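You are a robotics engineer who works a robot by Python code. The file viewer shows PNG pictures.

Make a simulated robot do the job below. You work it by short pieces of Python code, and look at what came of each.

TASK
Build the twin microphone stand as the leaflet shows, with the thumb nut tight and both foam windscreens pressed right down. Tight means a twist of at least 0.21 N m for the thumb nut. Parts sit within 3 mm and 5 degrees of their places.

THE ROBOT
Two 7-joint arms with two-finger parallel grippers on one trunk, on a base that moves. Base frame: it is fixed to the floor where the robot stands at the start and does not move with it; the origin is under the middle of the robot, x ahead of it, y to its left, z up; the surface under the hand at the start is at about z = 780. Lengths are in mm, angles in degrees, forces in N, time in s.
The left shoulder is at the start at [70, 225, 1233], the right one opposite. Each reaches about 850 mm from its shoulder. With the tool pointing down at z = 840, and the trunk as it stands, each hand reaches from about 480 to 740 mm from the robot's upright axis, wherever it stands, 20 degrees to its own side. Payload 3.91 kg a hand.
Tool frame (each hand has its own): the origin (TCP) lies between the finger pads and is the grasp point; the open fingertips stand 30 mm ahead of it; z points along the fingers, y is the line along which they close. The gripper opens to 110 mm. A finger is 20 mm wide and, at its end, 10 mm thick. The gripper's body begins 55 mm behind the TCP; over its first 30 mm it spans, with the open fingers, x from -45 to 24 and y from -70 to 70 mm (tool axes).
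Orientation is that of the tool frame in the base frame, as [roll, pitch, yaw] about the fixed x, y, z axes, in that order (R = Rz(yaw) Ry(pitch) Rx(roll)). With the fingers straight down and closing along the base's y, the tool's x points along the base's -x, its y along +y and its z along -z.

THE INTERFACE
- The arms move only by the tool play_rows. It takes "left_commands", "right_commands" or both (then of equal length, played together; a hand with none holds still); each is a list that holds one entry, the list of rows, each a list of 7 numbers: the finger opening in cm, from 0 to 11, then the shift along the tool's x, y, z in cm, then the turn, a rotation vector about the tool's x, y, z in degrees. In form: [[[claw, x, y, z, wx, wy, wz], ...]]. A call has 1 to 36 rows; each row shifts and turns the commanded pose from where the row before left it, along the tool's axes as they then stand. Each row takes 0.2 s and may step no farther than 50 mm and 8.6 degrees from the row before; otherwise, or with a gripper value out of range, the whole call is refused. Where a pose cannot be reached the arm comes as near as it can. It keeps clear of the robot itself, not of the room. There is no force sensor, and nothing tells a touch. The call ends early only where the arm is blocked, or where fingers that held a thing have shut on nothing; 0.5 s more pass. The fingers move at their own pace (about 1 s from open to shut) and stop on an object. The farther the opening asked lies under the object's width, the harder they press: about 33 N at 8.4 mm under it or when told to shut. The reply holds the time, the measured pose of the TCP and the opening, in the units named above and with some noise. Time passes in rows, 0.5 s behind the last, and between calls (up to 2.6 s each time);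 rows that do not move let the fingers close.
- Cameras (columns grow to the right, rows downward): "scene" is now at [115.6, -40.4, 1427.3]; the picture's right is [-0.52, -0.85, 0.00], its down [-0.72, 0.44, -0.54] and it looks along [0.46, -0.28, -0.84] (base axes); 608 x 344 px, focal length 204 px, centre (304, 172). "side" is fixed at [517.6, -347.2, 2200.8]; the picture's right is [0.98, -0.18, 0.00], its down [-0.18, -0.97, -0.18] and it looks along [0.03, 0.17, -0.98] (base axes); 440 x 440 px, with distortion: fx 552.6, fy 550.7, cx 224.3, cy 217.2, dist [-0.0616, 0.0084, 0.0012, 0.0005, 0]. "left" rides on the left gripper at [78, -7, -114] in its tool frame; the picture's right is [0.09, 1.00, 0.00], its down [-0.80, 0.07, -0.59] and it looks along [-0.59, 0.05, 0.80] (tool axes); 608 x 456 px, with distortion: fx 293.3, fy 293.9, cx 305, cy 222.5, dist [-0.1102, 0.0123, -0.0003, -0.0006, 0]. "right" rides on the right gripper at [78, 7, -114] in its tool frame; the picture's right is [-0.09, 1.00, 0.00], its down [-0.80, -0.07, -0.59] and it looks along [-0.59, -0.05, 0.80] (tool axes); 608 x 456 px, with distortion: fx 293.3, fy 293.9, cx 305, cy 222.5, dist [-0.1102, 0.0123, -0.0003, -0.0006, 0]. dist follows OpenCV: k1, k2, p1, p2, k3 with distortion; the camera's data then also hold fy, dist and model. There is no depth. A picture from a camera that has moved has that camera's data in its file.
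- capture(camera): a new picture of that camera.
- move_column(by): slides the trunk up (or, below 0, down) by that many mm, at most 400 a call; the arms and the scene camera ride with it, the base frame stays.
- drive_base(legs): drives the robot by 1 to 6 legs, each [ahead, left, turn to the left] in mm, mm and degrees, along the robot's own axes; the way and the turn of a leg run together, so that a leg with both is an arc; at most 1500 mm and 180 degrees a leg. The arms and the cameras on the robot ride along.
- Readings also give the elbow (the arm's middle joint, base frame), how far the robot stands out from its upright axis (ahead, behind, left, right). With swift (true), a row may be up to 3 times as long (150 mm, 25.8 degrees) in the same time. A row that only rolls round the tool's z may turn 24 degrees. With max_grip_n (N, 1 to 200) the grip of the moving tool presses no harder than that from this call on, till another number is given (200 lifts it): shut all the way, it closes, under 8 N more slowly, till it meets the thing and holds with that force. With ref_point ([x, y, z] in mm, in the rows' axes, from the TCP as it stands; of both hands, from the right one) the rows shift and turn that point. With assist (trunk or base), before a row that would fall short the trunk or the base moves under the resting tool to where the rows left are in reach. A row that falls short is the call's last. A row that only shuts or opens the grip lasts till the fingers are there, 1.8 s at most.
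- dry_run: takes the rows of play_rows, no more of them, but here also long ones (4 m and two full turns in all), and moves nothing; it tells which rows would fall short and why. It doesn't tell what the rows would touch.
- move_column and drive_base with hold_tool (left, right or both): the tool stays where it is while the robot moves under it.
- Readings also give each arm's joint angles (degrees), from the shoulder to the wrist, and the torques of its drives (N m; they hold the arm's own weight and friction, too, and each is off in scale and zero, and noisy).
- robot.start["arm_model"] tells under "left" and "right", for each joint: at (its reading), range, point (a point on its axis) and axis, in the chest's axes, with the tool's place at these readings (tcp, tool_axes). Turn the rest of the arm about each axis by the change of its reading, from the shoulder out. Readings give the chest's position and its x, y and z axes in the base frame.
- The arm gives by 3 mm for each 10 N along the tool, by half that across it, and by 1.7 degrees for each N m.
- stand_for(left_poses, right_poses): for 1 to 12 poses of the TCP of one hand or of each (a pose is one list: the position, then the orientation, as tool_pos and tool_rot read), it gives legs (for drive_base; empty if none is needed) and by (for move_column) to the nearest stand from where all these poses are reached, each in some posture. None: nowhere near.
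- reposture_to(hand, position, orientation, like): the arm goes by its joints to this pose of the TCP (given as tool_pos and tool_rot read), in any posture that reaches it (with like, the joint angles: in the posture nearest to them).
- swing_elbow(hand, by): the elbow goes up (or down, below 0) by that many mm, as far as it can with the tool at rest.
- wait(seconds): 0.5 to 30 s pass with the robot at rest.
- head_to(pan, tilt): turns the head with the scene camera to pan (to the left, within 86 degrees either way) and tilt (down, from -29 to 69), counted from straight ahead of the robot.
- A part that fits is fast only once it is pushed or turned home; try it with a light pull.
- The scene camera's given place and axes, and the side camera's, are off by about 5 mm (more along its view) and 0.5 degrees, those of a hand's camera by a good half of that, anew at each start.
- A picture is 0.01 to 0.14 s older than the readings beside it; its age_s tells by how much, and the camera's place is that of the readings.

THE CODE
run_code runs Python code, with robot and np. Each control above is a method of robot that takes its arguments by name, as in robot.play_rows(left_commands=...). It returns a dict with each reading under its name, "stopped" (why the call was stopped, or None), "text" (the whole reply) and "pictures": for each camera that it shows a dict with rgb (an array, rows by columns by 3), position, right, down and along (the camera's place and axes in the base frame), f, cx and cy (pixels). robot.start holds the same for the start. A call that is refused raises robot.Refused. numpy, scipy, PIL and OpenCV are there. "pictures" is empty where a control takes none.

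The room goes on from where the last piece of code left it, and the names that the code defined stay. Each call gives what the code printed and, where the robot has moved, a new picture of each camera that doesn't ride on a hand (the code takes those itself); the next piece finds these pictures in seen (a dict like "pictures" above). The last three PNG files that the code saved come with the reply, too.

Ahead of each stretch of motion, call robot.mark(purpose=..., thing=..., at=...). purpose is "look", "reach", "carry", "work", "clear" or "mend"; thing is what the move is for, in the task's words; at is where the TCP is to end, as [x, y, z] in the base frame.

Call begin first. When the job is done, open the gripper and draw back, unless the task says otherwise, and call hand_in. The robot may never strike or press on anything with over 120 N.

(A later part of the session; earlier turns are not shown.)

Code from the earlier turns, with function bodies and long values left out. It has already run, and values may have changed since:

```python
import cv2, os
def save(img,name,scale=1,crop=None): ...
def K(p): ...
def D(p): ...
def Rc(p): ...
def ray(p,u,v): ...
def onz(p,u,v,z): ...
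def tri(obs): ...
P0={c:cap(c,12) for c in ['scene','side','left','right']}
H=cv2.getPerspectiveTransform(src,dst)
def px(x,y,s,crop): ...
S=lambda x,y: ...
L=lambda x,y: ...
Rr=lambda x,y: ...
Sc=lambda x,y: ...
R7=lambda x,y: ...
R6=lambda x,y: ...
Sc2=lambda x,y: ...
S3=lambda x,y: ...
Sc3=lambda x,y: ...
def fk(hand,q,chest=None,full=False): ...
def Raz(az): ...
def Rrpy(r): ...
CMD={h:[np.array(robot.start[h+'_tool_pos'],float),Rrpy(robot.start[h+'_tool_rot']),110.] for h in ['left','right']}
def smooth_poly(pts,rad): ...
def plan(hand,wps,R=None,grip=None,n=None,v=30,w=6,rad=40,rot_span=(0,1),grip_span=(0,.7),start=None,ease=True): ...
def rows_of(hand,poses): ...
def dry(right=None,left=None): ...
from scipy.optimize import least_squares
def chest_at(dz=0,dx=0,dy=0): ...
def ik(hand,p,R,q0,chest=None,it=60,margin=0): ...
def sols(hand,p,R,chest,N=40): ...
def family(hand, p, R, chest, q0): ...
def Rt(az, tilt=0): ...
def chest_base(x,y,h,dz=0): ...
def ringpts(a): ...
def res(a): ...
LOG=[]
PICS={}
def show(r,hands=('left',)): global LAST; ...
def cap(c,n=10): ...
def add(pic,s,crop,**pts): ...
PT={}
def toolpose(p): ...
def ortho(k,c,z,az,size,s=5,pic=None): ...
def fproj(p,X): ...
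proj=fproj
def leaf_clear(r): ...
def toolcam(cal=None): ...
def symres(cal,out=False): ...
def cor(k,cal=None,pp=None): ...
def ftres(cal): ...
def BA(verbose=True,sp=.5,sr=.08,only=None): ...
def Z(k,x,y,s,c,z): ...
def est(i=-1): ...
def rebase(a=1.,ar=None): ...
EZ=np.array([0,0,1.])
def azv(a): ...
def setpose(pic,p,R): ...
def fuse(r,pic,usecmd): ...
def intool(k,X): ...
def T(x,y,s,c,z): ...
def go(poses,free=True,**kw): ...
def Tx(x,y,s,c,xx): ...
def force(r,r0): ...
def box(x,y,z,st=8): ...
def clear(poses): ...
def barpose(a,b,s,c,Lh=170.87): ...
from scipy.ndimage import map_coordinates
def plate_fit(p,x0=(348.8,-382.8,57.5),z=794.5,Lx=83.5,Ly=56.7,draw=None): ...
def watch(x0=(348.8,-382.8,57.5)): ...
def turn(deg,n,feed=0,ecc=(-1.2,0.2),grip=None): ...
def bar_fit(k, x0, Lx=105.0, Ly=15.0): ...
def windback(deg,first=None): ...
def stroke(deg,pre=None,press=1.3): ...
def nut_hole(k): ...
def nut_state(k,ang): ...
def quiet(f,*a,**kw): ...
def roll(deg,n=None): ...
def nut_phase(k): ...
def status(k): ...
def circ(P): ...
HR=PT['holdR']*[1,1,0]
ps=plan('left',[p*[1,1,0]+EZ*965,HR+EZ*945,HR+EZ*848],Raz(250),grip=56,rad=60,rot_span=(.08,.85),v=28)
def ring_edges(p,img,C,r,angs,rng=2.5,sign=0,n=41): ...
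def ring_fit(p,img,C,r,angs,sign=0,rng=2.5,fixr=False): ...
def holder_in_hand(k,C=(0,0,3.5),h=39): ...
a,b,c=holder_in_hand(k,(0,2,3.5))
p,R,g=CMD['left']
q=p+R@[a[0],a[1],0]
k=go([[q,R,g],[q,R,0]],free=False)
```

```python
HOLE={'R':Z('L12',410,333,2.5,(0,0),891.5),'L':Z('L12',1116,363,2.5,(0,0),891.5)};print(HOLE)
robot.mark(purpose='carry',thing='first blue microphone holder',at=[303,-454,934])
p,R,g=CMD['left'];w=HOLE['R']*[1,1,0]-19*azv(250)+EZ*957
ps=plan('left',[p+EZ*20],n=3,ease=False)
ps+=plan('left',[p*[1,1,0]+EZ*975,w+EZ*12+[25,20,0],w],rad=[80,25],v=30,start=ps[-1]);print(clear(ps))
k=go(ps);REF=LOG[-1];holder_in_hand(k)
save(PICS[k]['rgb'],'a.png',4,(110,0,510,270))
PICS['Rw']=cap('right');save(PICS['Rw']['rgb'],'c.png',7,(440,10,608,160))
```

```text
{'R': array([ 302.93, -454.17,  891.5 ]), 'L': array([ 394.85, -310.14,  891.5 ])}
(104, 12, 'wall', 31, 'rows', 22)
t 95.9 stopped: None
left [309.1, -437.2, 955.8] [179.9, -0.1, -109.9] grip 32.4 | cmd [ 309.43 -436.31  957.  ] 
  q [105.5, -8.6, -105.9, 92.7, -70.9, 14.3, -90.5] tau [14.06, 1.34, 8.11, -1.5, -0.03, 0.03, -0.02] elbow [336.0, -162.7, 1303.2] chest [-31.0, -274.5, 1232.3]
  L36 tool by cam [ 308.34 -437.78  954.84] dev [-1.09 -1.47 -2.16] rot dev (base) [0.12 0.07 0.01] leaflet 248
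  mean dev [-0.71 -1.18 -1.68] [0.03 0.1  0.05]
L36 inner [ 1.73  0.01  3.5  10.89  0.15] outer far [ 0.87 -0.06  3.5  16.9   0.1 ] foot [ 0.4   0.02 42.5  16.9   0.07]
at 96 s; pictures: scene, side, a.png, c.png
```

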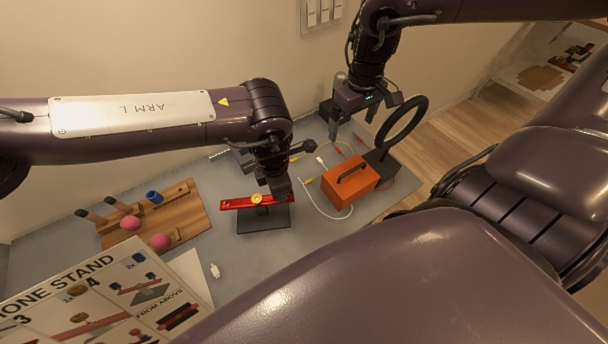

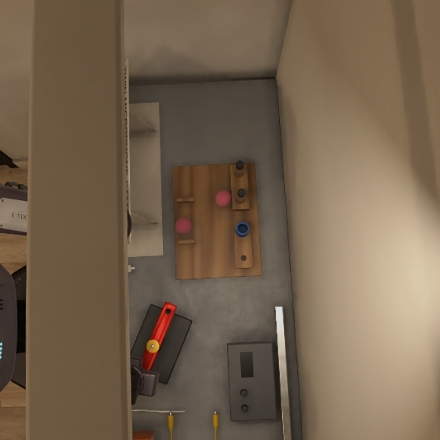

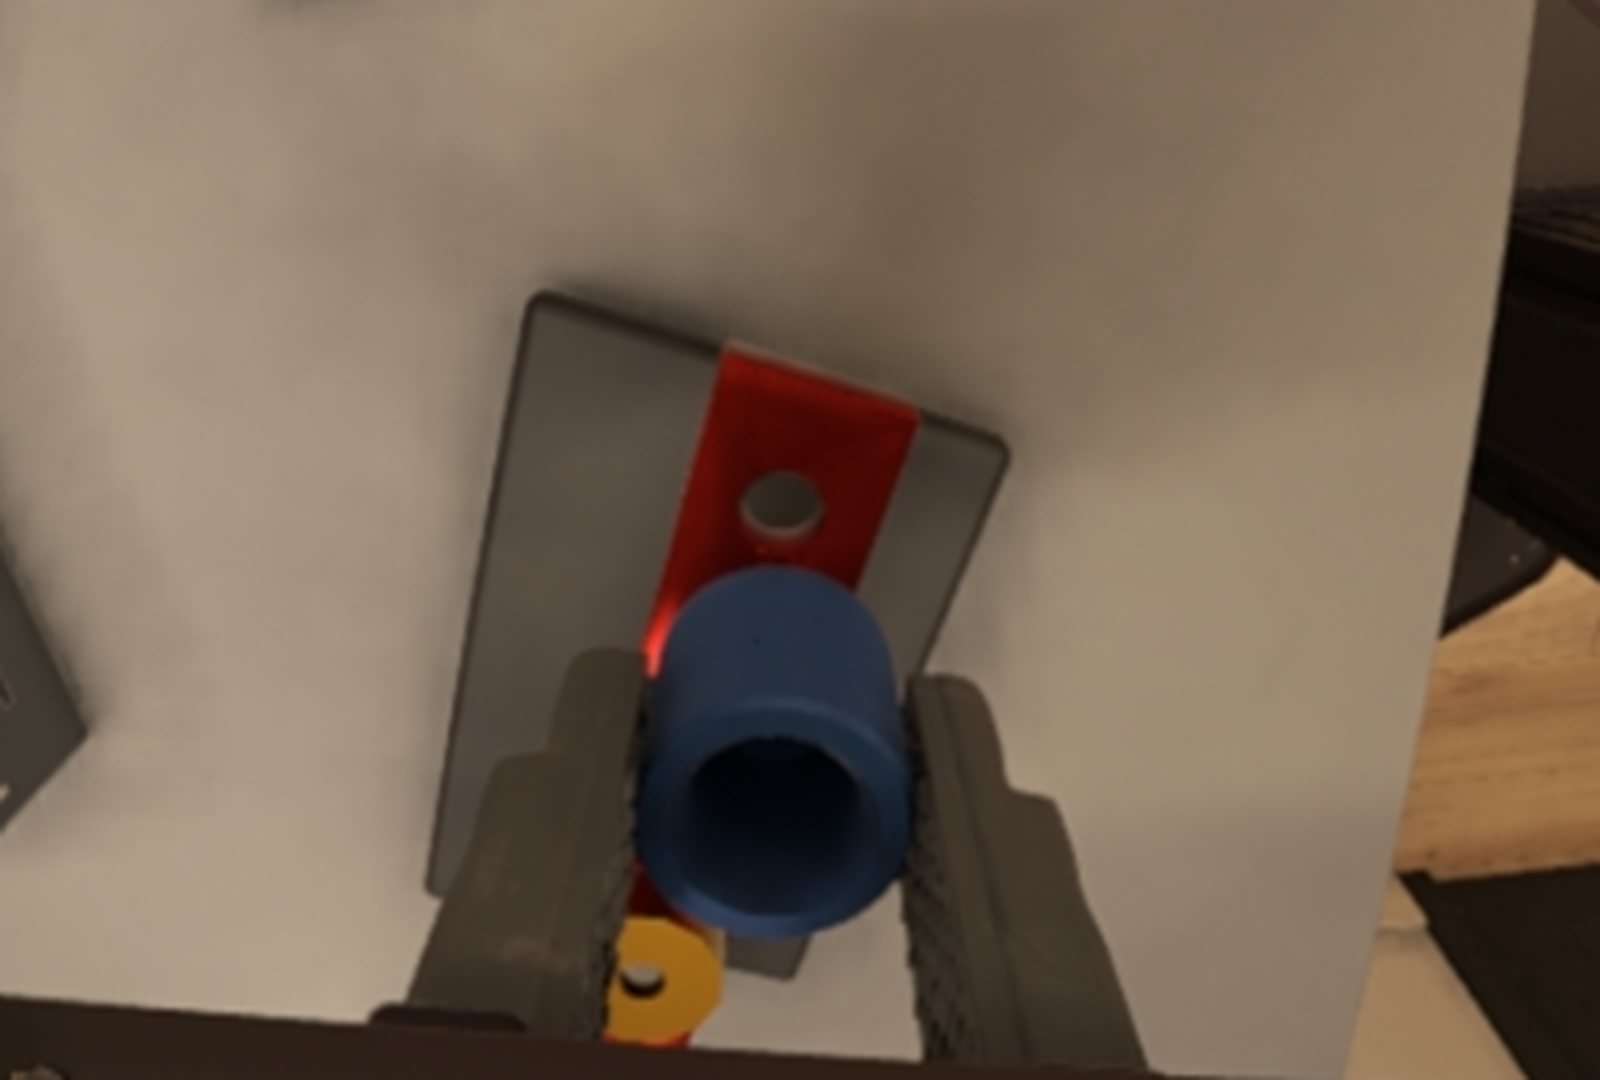

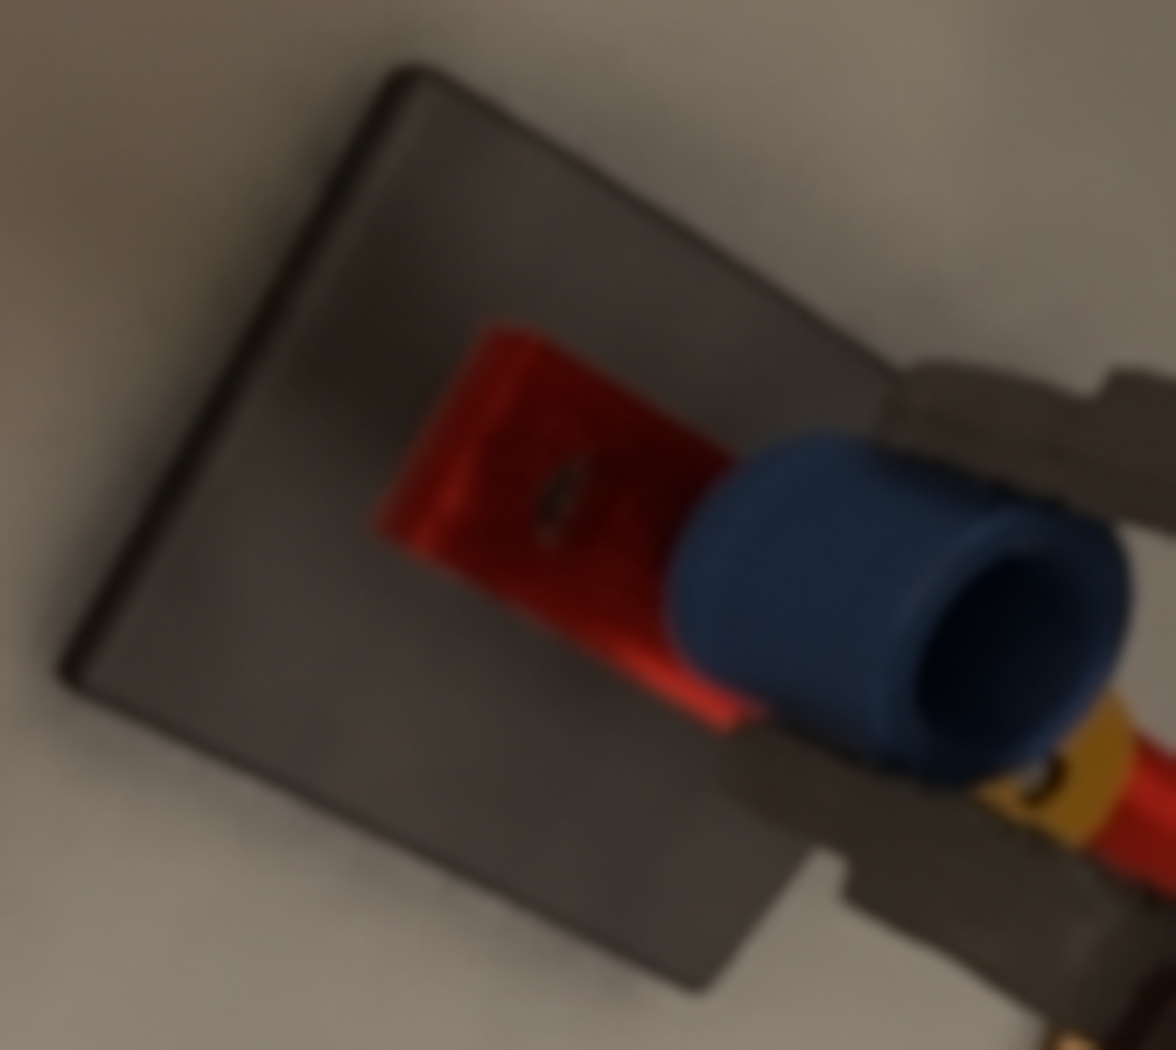

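```python
zt=intool(k,HOLE['R'])[2];print(intool(k,HOLE['R']))
g=PICS[k]['f32']
for z in [zt-1,zt,zt+1]:
    h=ring_fit(toolcam(),g[...,0]-g[...,1],(18,0,z),6.6,np.arange(-110,111,6),+1,2.5,True);n=T(643,978,4,(110,0),z-14.2);print(h,n,np.linalg.norm(n[:2]-h[:2]))
h=ring_fit(toolcam(),g[...,0]-g[...,1],(18,0,zt),6.6,np.arange(-110,111,6),+1,2.5,True)
corner0=[T(x,y,4,(110,0),zt)-h[:3] for x,y in [(724,360),(918,422)]];print(corner0)
p,R,g=CMD['left']
k=go(plan('left',[p+R@[h[0]-.1,h[1],2],p+R@[h[0]-.1,h[1],7]],n=4,rad=6));REF=LOG[-1]
save(PICS[k]['rgb'],'a.png',8,(230,80,390,245))
```

```text
[18.1  -0.24 64.38]
[17.83 -0.58 63.38  6.6   0.05] [-63.81 -18.42  49.18] 83.56841786428737
[17.54 -0.55 64.38  6.6   0.05] [-64.68 -18.51  50.18] 84.16104510581448
[17.26 -0.53 65.38  6.6   0.05] [-65.55 -18.59  51.18] 84.75413495900537
[array([ 21.86, -10.05,   0.  ]), array([15.72, 18.77,  0.  ])]
t 97.2 stopped: None
left [304.3, -455.0, 949.5] [179.9, 0.0, -110.0] grip 32.4 | cmd [ 303.98 -452.89  950.  ] 
  q [104.7, -12.0, -106.4, 89.1, -70.6, 14.5, -90.5] tau [13.77, 2.73, 8.05, -1.54, 0.15, 0.0, -0.02] elbow [331.5, -175.2, 1300.5] chest [-31.0, -274.7, 1232.3]
  L37 tool by cam [ 304.44 -454.38  948.07] dev [ 0.46 -1.49 -1.93] rot dev (base) [0.06 0.03 0.07] leaflet 248
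  mean dev [ 0.39 -1.8  -1.22] [0.05 0.06 0.03]
at 97 s; pictures: scene, side, a.png
```

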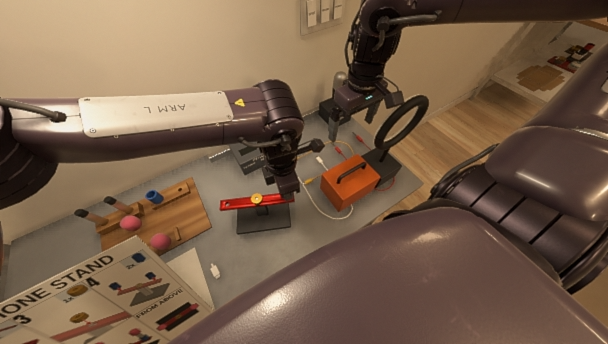

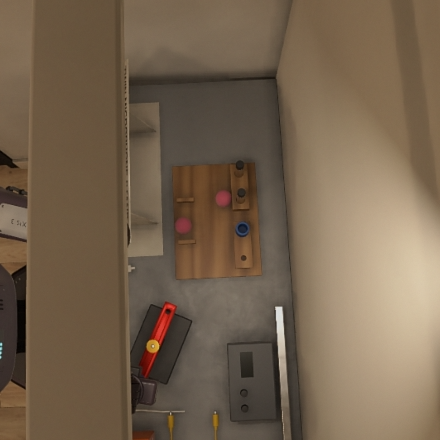

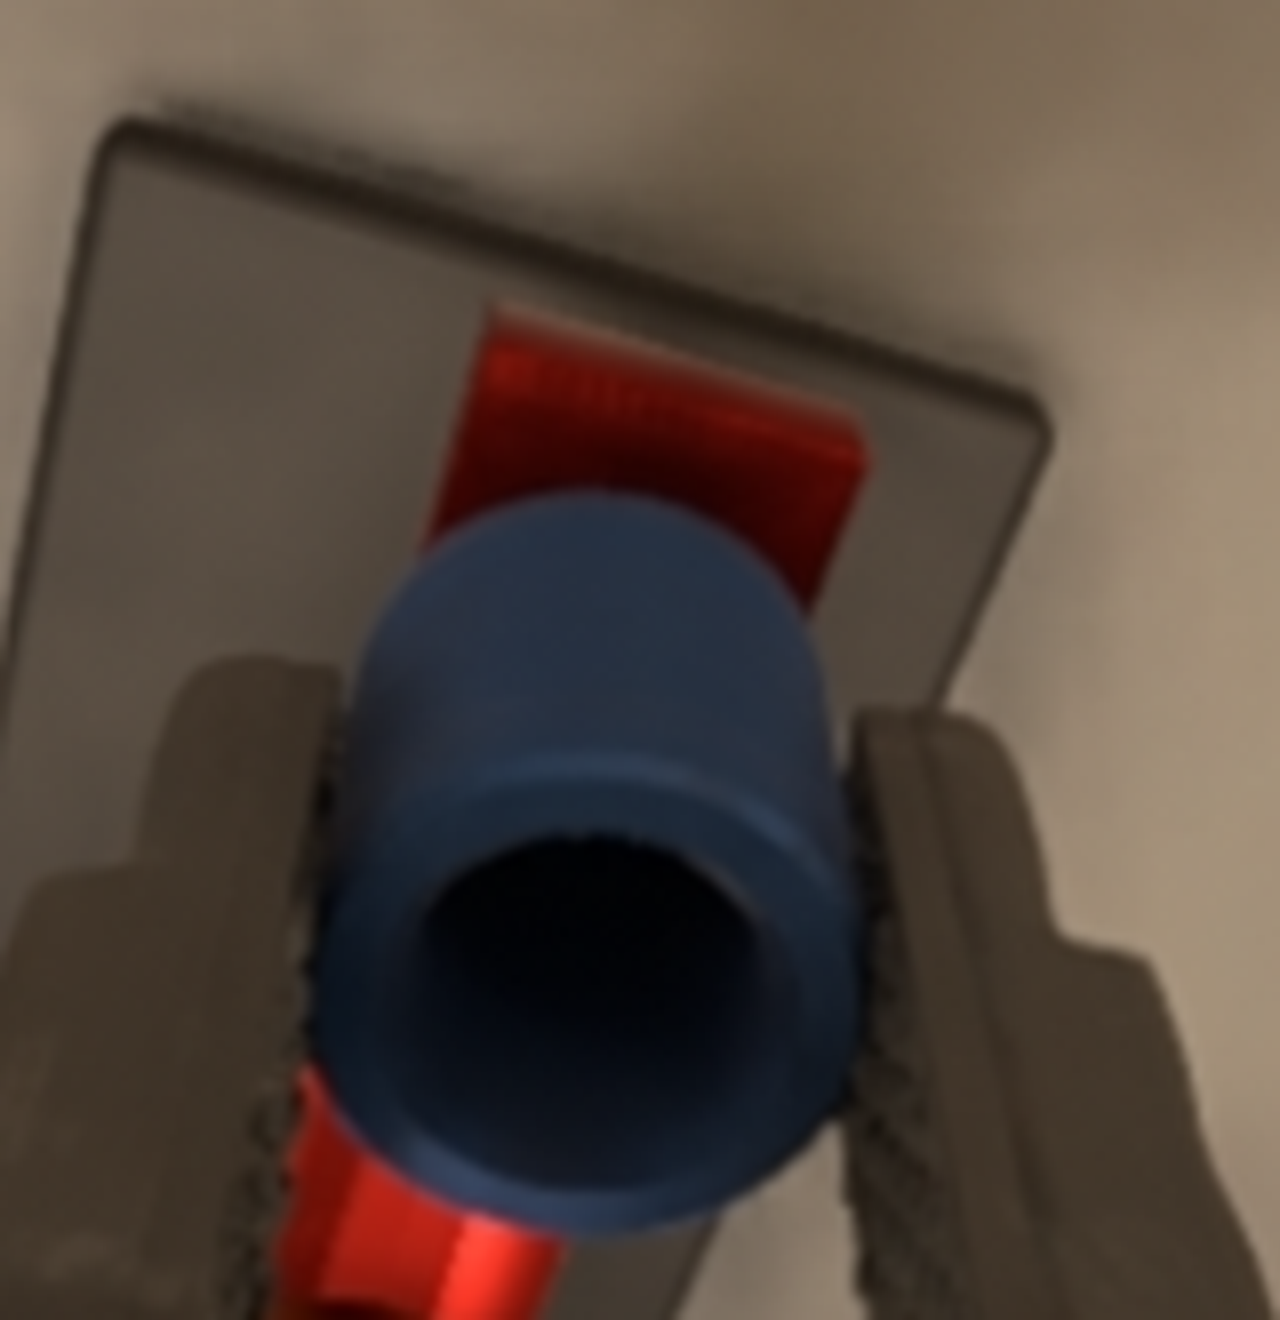

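```python
hh=np.mean([T(x,y,8,(230,80),zt-7)-c0 for (x,y),c0 in zip([(481,348),(868,468)],corner0)],0);print(hh)
d=np.clip(hh[:2]-[.3,0],-1,1);p,R,g=CMD['left']
k=go(plan('left',[p+R@[d[0],d[1],1.5],p+R@[d[0],d[1],9]],n=4,rad=1),free=False);print(force(LOG[-1],REF));holder_in_hand(k)
save(PICS[k]['rgb'],'a.png',8,(230,80,390,245))
```

```text
[ 0.17  0.51 57.38]
t 98.2 stopped: None
left [303.7, -454.4, 939.3] [179.9, 0.0, -110.0] grip 32.4 | cmd [ 303.54 -452.59  941.  ] 
  q [103.7, -12.3, -107.3, 89.0, -69.8, 13.6, -90.5] tau [13.54, 2.21, 7.88, -1.46, 0.13, 0.02, -0.01] elbow [332.2, -182.0, 1296.1] chest [-31.1, -274.8, 1232.3]
  L38 tool by cam [ 302.96 -454.81  938.85] dev [-0.58 -2.22 -2.15] rot dev (base) [0.13 0.06 0.15] leaflet 243
  mean dev [-0.21 -2.01 -1.92] [0.08 0.08 0.08]
(array([-0.37, -0.32, -0.94]), np.float64(-0.9441288185059559))
L38 inner [ 1.95 -0.14  3.5  10.64  0.1 ] outer far [ 1.12  0.11  3.5  16.9   0.05] foot [ 3.22  1.2  42.5  16.9   0.26]
at 98 s; pictures: scene, side, a.png
```

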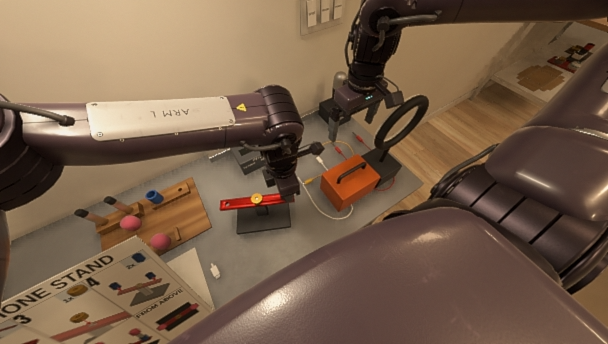

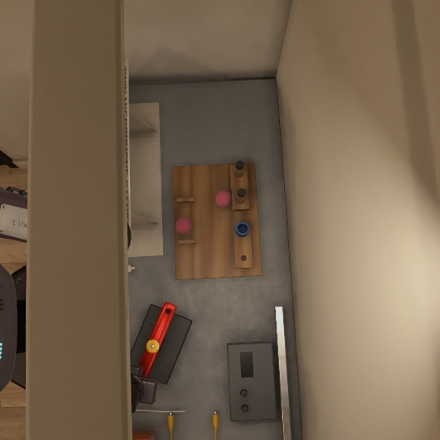

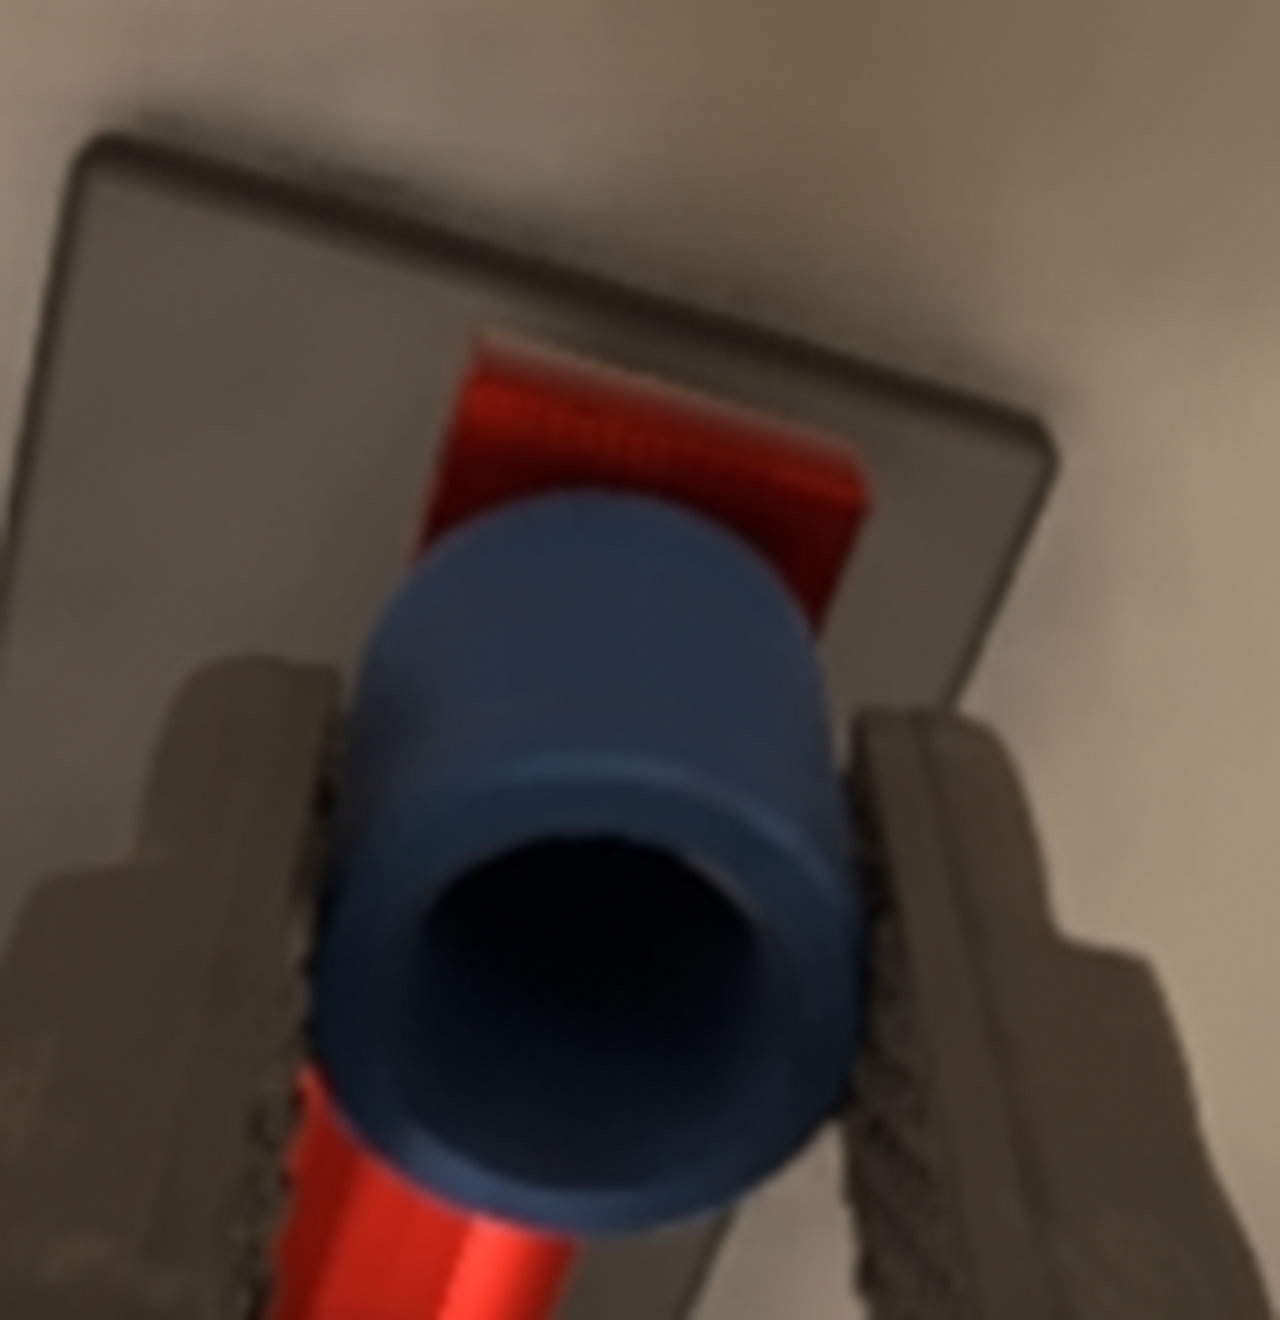

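```python
robot.mark(purpose='work',thing='first blue microphone holder',at=[303,-454,934])
p,R,g=CMD['left'];REF=LOG[-1]
k=go(plan('left',[p-EZ*10],n=4),free=False);print(force(LOG[-1],REF));holder_in_hand(k)
save(PICS[k]['rgb'],'a.png',8,(230,80,390,245))
```

```text
t 99.2 stopped: None
left [303.7, -454.0, 935.5] [-179.9, 0.1, -110.0] grip 32.4 | cmd [ 303.54 -452.59  931.  ] 
  q [103.2, -12.7, -107.9, 88.4, -69.5, 13.1, -90.6] tau [10.08, 0.55, 3.57, -1.03, 0.23, -0.07, 0.01] elbow [330.7, -178.4, 1291.9] chest [-32.0, -274.9, 1231.8]
  L39 tool by cam [ 303.96 -454.13  935.01] dev [ 0.42 -1.54  4.01] rot dev (base) [ 0.19 -0.18  0.06] leaflet 240
  mean dev [ 0.29 -1.47  4.26] [ 0.12 -0.15  0.03]
(array([  1.18,  -1.28, -14.98]), np.float64(-13.638923833440455))
L39 inner [ 1.88 -0.11  3.5  10.68  0.11] outer far [ 1.11  0.11  3.5  16.9   0.05] foot [ 0.86  0.37 42.5  16.9   0.47]
at 99 s; pictures: scene, side, a.png
```

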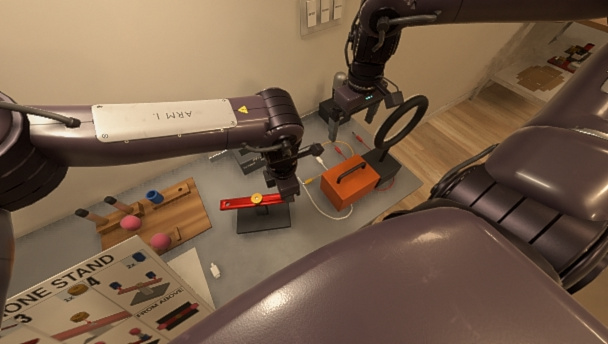

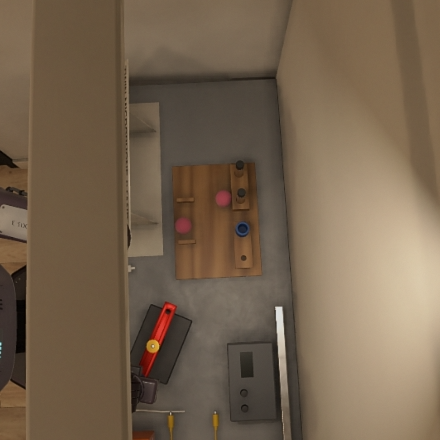

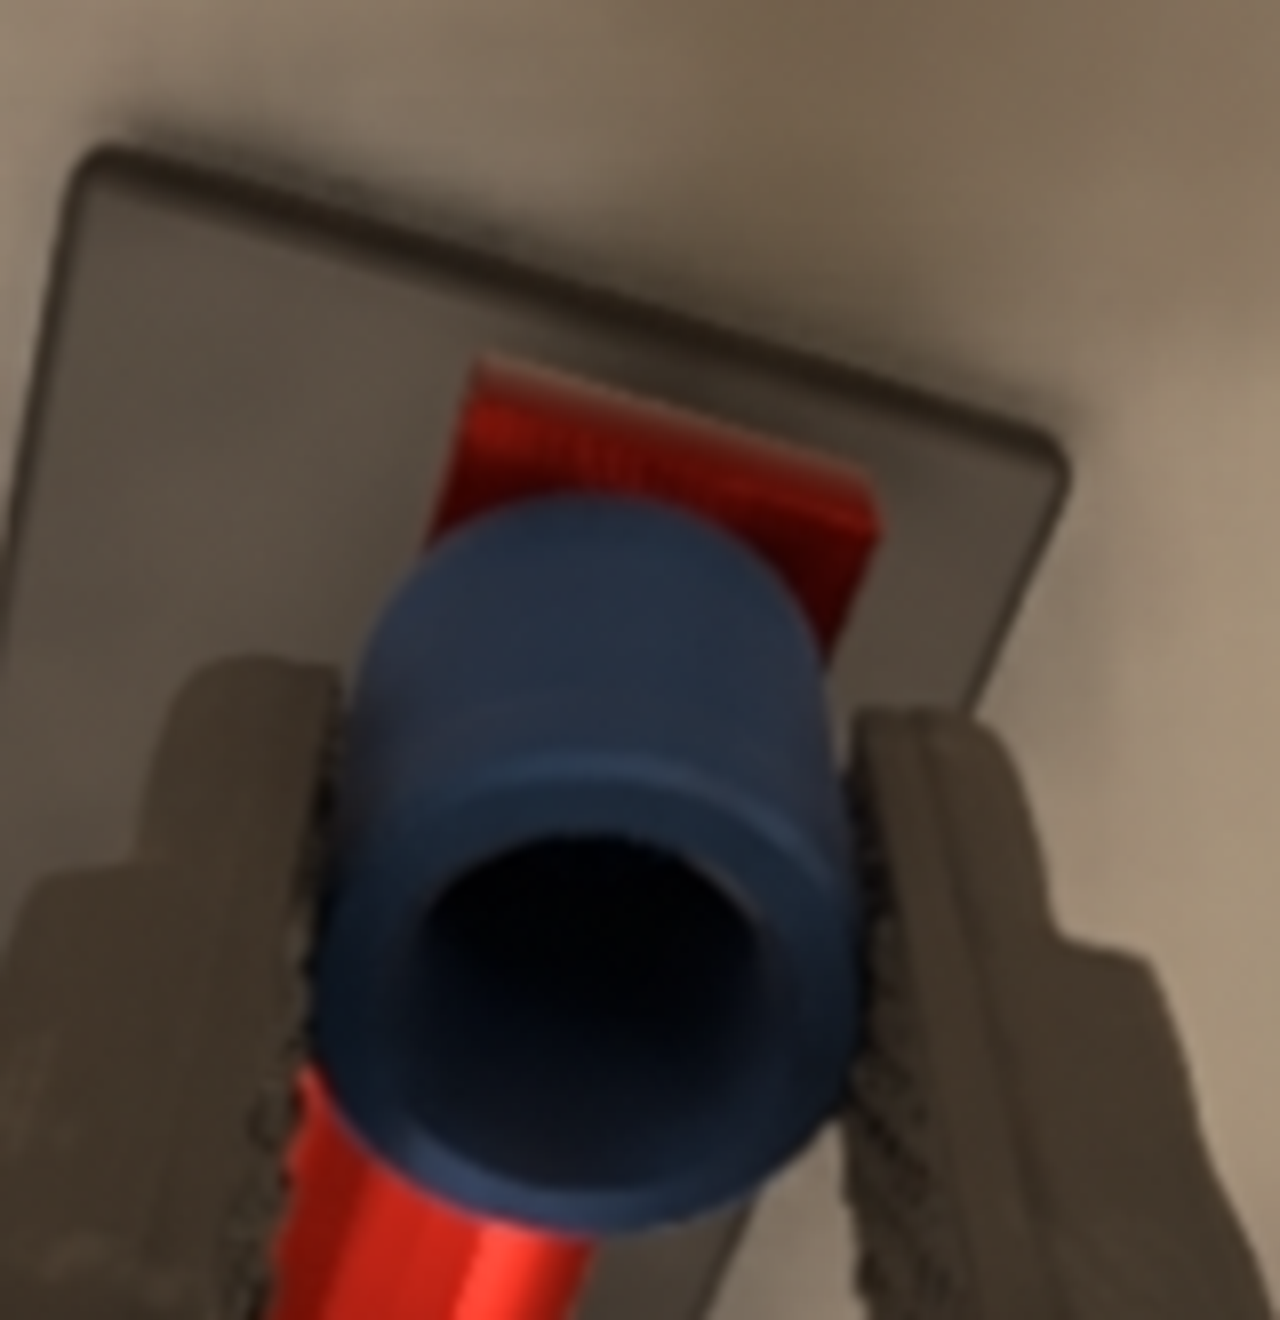

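```python
p,R,g=CMD['left']
k1=go(plan('left',[p-EZ*4],n=2),free=False);print(force(LOG[-1],REF));holder_in_hand(k1)
save(np.hstack([PICS[k]['rgb'][110:245,260:350] for k in ['L38','L39',k1]]),'a.png',6)
```

```text
t 99.8 stopped: None
left [303.7, -454.0, 935.5] [-179.8, 0.1, -109.9] grip 32.4 | cmd [ 303.54 -452.59  927.  ] 
  q [103.2, -12.9, -108.0, 88.1, -69.5, 13.2, -90.7] tau [6.94, -0.47, 2.77, -0.25, 0.77, 0.03, -0.03] elbow [331.7, -179.5, 1291.7] chest [-33.4, -273.5, 1232.2]
  L40 tool by cam [ 303.83 -454.14  934.92] dev [ 0.28 -1.54  7.92] rot dev (base) [ 0.18 -0.23  0.1 ] leaflet 241
  mean dev [ 0.22 -1.48  8.21] [ 0.1  -0.23  0.1 ]
(array([ -0.27,  -3.41, -22.78]), np.float64(-20.988730173719265))
L40 inner [ 1.92 -0.1   3.5  10.67  0.09] outer far [ 1.12  0.11  3.5  16.9   0.07] foot [ 1.27 -0.76 42.5  16.9   0.37]
at 100 s; pictures: scene, side, a.png
```

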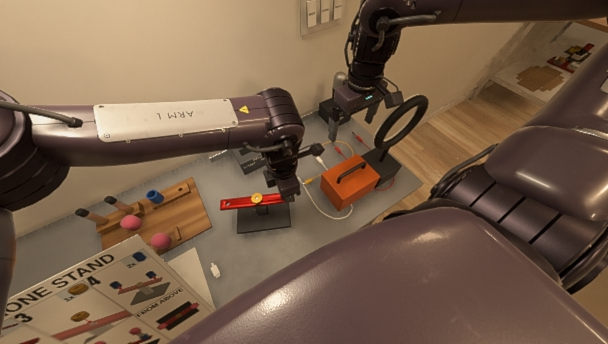

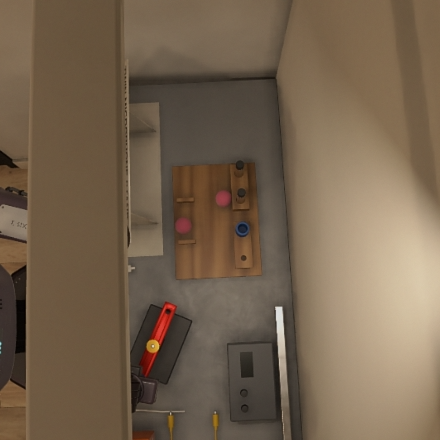

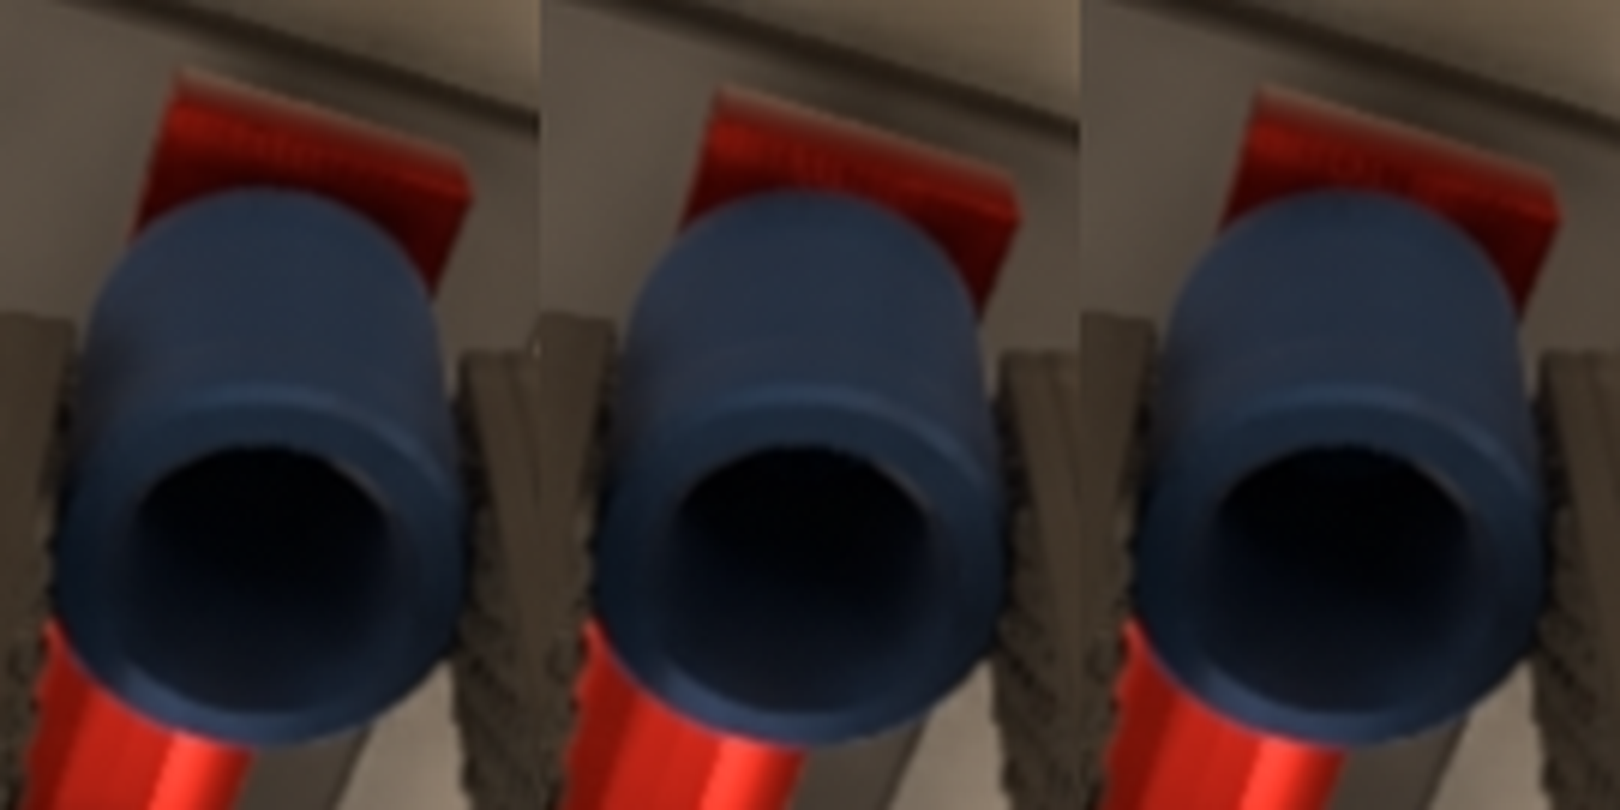

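```python
p,R,g=CMD['left']
k=go(plan('left',[p*[1,1,0]+EZ*939.2],n=4),free=False);print(force(LOG[-1],REF));holder_in_hand(k)
save(np.hstack([PICS[k]['rgb'][90:245,260:350] for k in ['L38',k1,k]]),'a.png',6)
```

```text
t 101.0 stopped: None
left [302.8, -453.7, 937.7] [-180.0, 0.1, -109.9] grip 32.4 | cmd [ 303.54 -452.59  939.2 ] 
  q [103.5, -12.5, -107.5, 88.9, -69.8, 13.3, -90.4] tau [13.55, 2.03, 8.16, -0.79, 0.2, 0.08, -0.04] elbow [330.0, -177.9, 1292.3] chest [-32.1, -275.1, 1232.2]
  L41 tool by cam [ 302.63 -453.93  937.02] dev [-0.91 -1.33 -2.18] rot dev (base) [ 0.28 -0.14  0.11] leaflet 242
  mean dev [-0.83 -1.22 -1.84] [ 0.19 -0.09  0.1 ]
(array([-1.25,  0.77,  1.15]), np.float64(0.06914737809894235))
L41 inner [ 1.84 -0.11  3.5  10.73  0.1 ] outer far [ 1.1   0.12  3.5  16.9   0.04] foot [ 2.82  1.52 42.5  16.9   0.43]
at 101 s; pictures: scene, side, a.png
```

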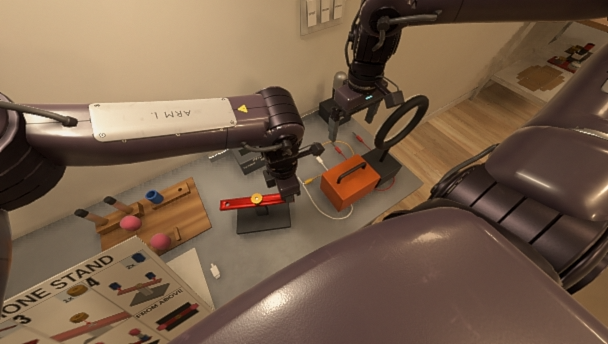

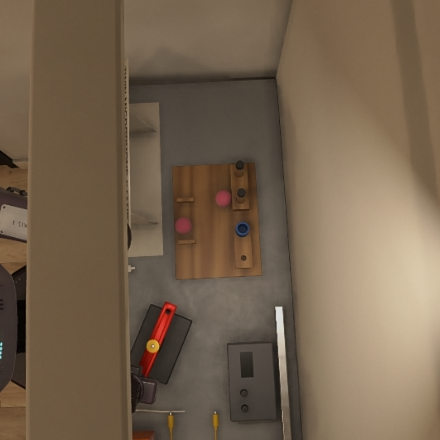

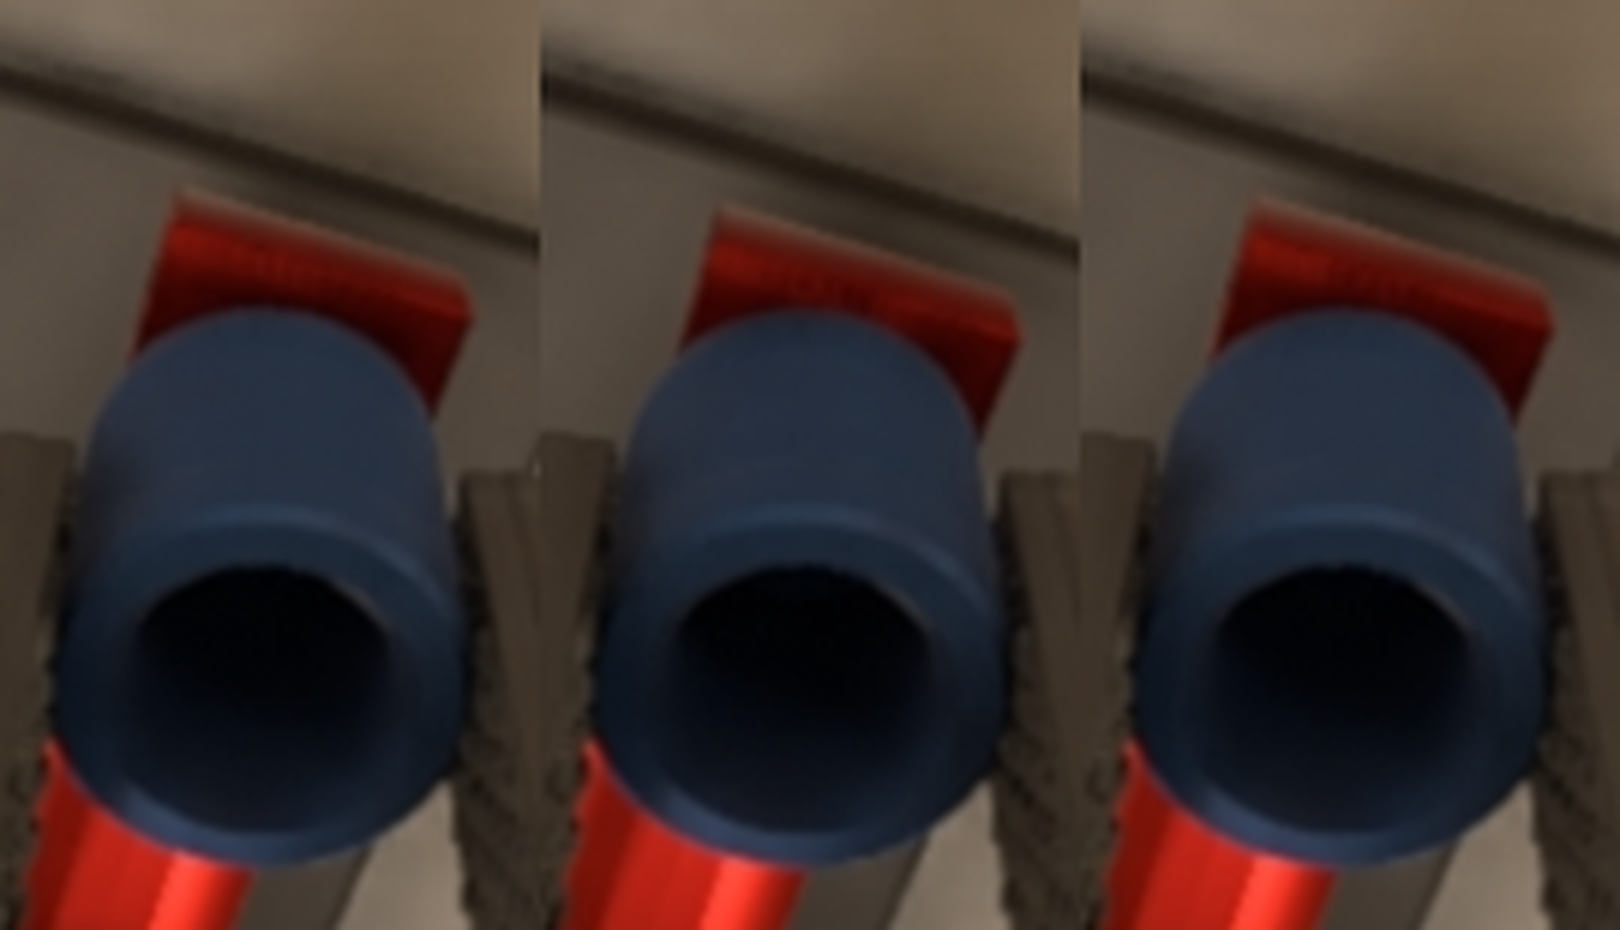

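```python
def vline(pic,top,bot,z):
    A=onz(pic,*top,z);o,d=ray(pic,*bot);t=((A-o)[:2]@d[:2])/(d[:2]@d[:2]);return A,o+t*d
for t,b in [((591,528),(604,495)),((909,489),(903,457))]: print('block',vline(cor('L35'),px(*t,4,(110,0)),px(*b,4,(110,0)),805))
print('block L12',vline(cor('L12'),px(1296,541,2.5,(0,0)),px(1280,523,2.5,(0,0)),805))
print('block L4',vline(cor('L4'),px(43,913,5,(160,40)),px(91,838,5,(160,40)),805))
for t,b in [((467,398),(478,357)),((882,527),(864,474))]: print('bar',vline(cor('L39'),px(*t,8,(230,80)),px(*b,8,(230,80)),892))
for t,b in [((39,306),(78,277)),((1497,361),(1462,331))]: print('bar',vline(cor('L15'),px(*t,4,(110,70)),px(*b,4,(110,70)),892))
print('block corner',tri([(cor('L35'),*px(909,489,4,(110,0))),(cor('L34'),*px(919,499,4,(110,0))),(cor('L12'),*px(1296,541,2.5,(0,0))),(cor('L1'),*px(211,707,7,(370,85)))]))
w=cv2.warpPerspective(P0['scene']['f32'],H,(1600,900),flags=cv2.INTER_CUBIC)
save(PICS['C1']['rgb'],'a.png',9,(70,225,225,344))
save(np.clip(PICS['L40']['f32']*2,0,255).astype(np.uint8),'b.png',14,(265,110,355,180))
```

```text
block (array([ 614.67, -238.23,  805.  ]), array([ 614.7 , -238.26,  791.11]))
block (array([ 572.38, -232.44,  805.  ]), array([ 571.97, -232.47,  790.89]))
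block L12 (array([ 571.13, -233.21,  805.  ]), array([ 570.98, -232.89,  790.9 ]))
block L4 (array([ 587.47, -114.31,  805.  ]), array([ 587.37, -114.22,  789.79]))
bar (array([ 305.54, -479.24,  892.  ]), array([ 305.26, -479.11,  883.13]))
bar (array([ 280.35, -463.16,  892.  ]), array([ 280.68, -463.15,  881.54]))
bar (array([ 280.44, -463.83,  892.  ]), array([ 280.59, -463.83,  880.56]))
bar (array([ 392.71, -285.66,  892.  ]), array([ 392.76, -285.74,  881.05]))
block corner (array([ 572.32, -232.37,  803.6 ]), [0.38483800687341013, 0.44589417319589125, 0.3300272697044717, 0.7303163870051815])
at 101 s; pictures: a.png, b.png
```

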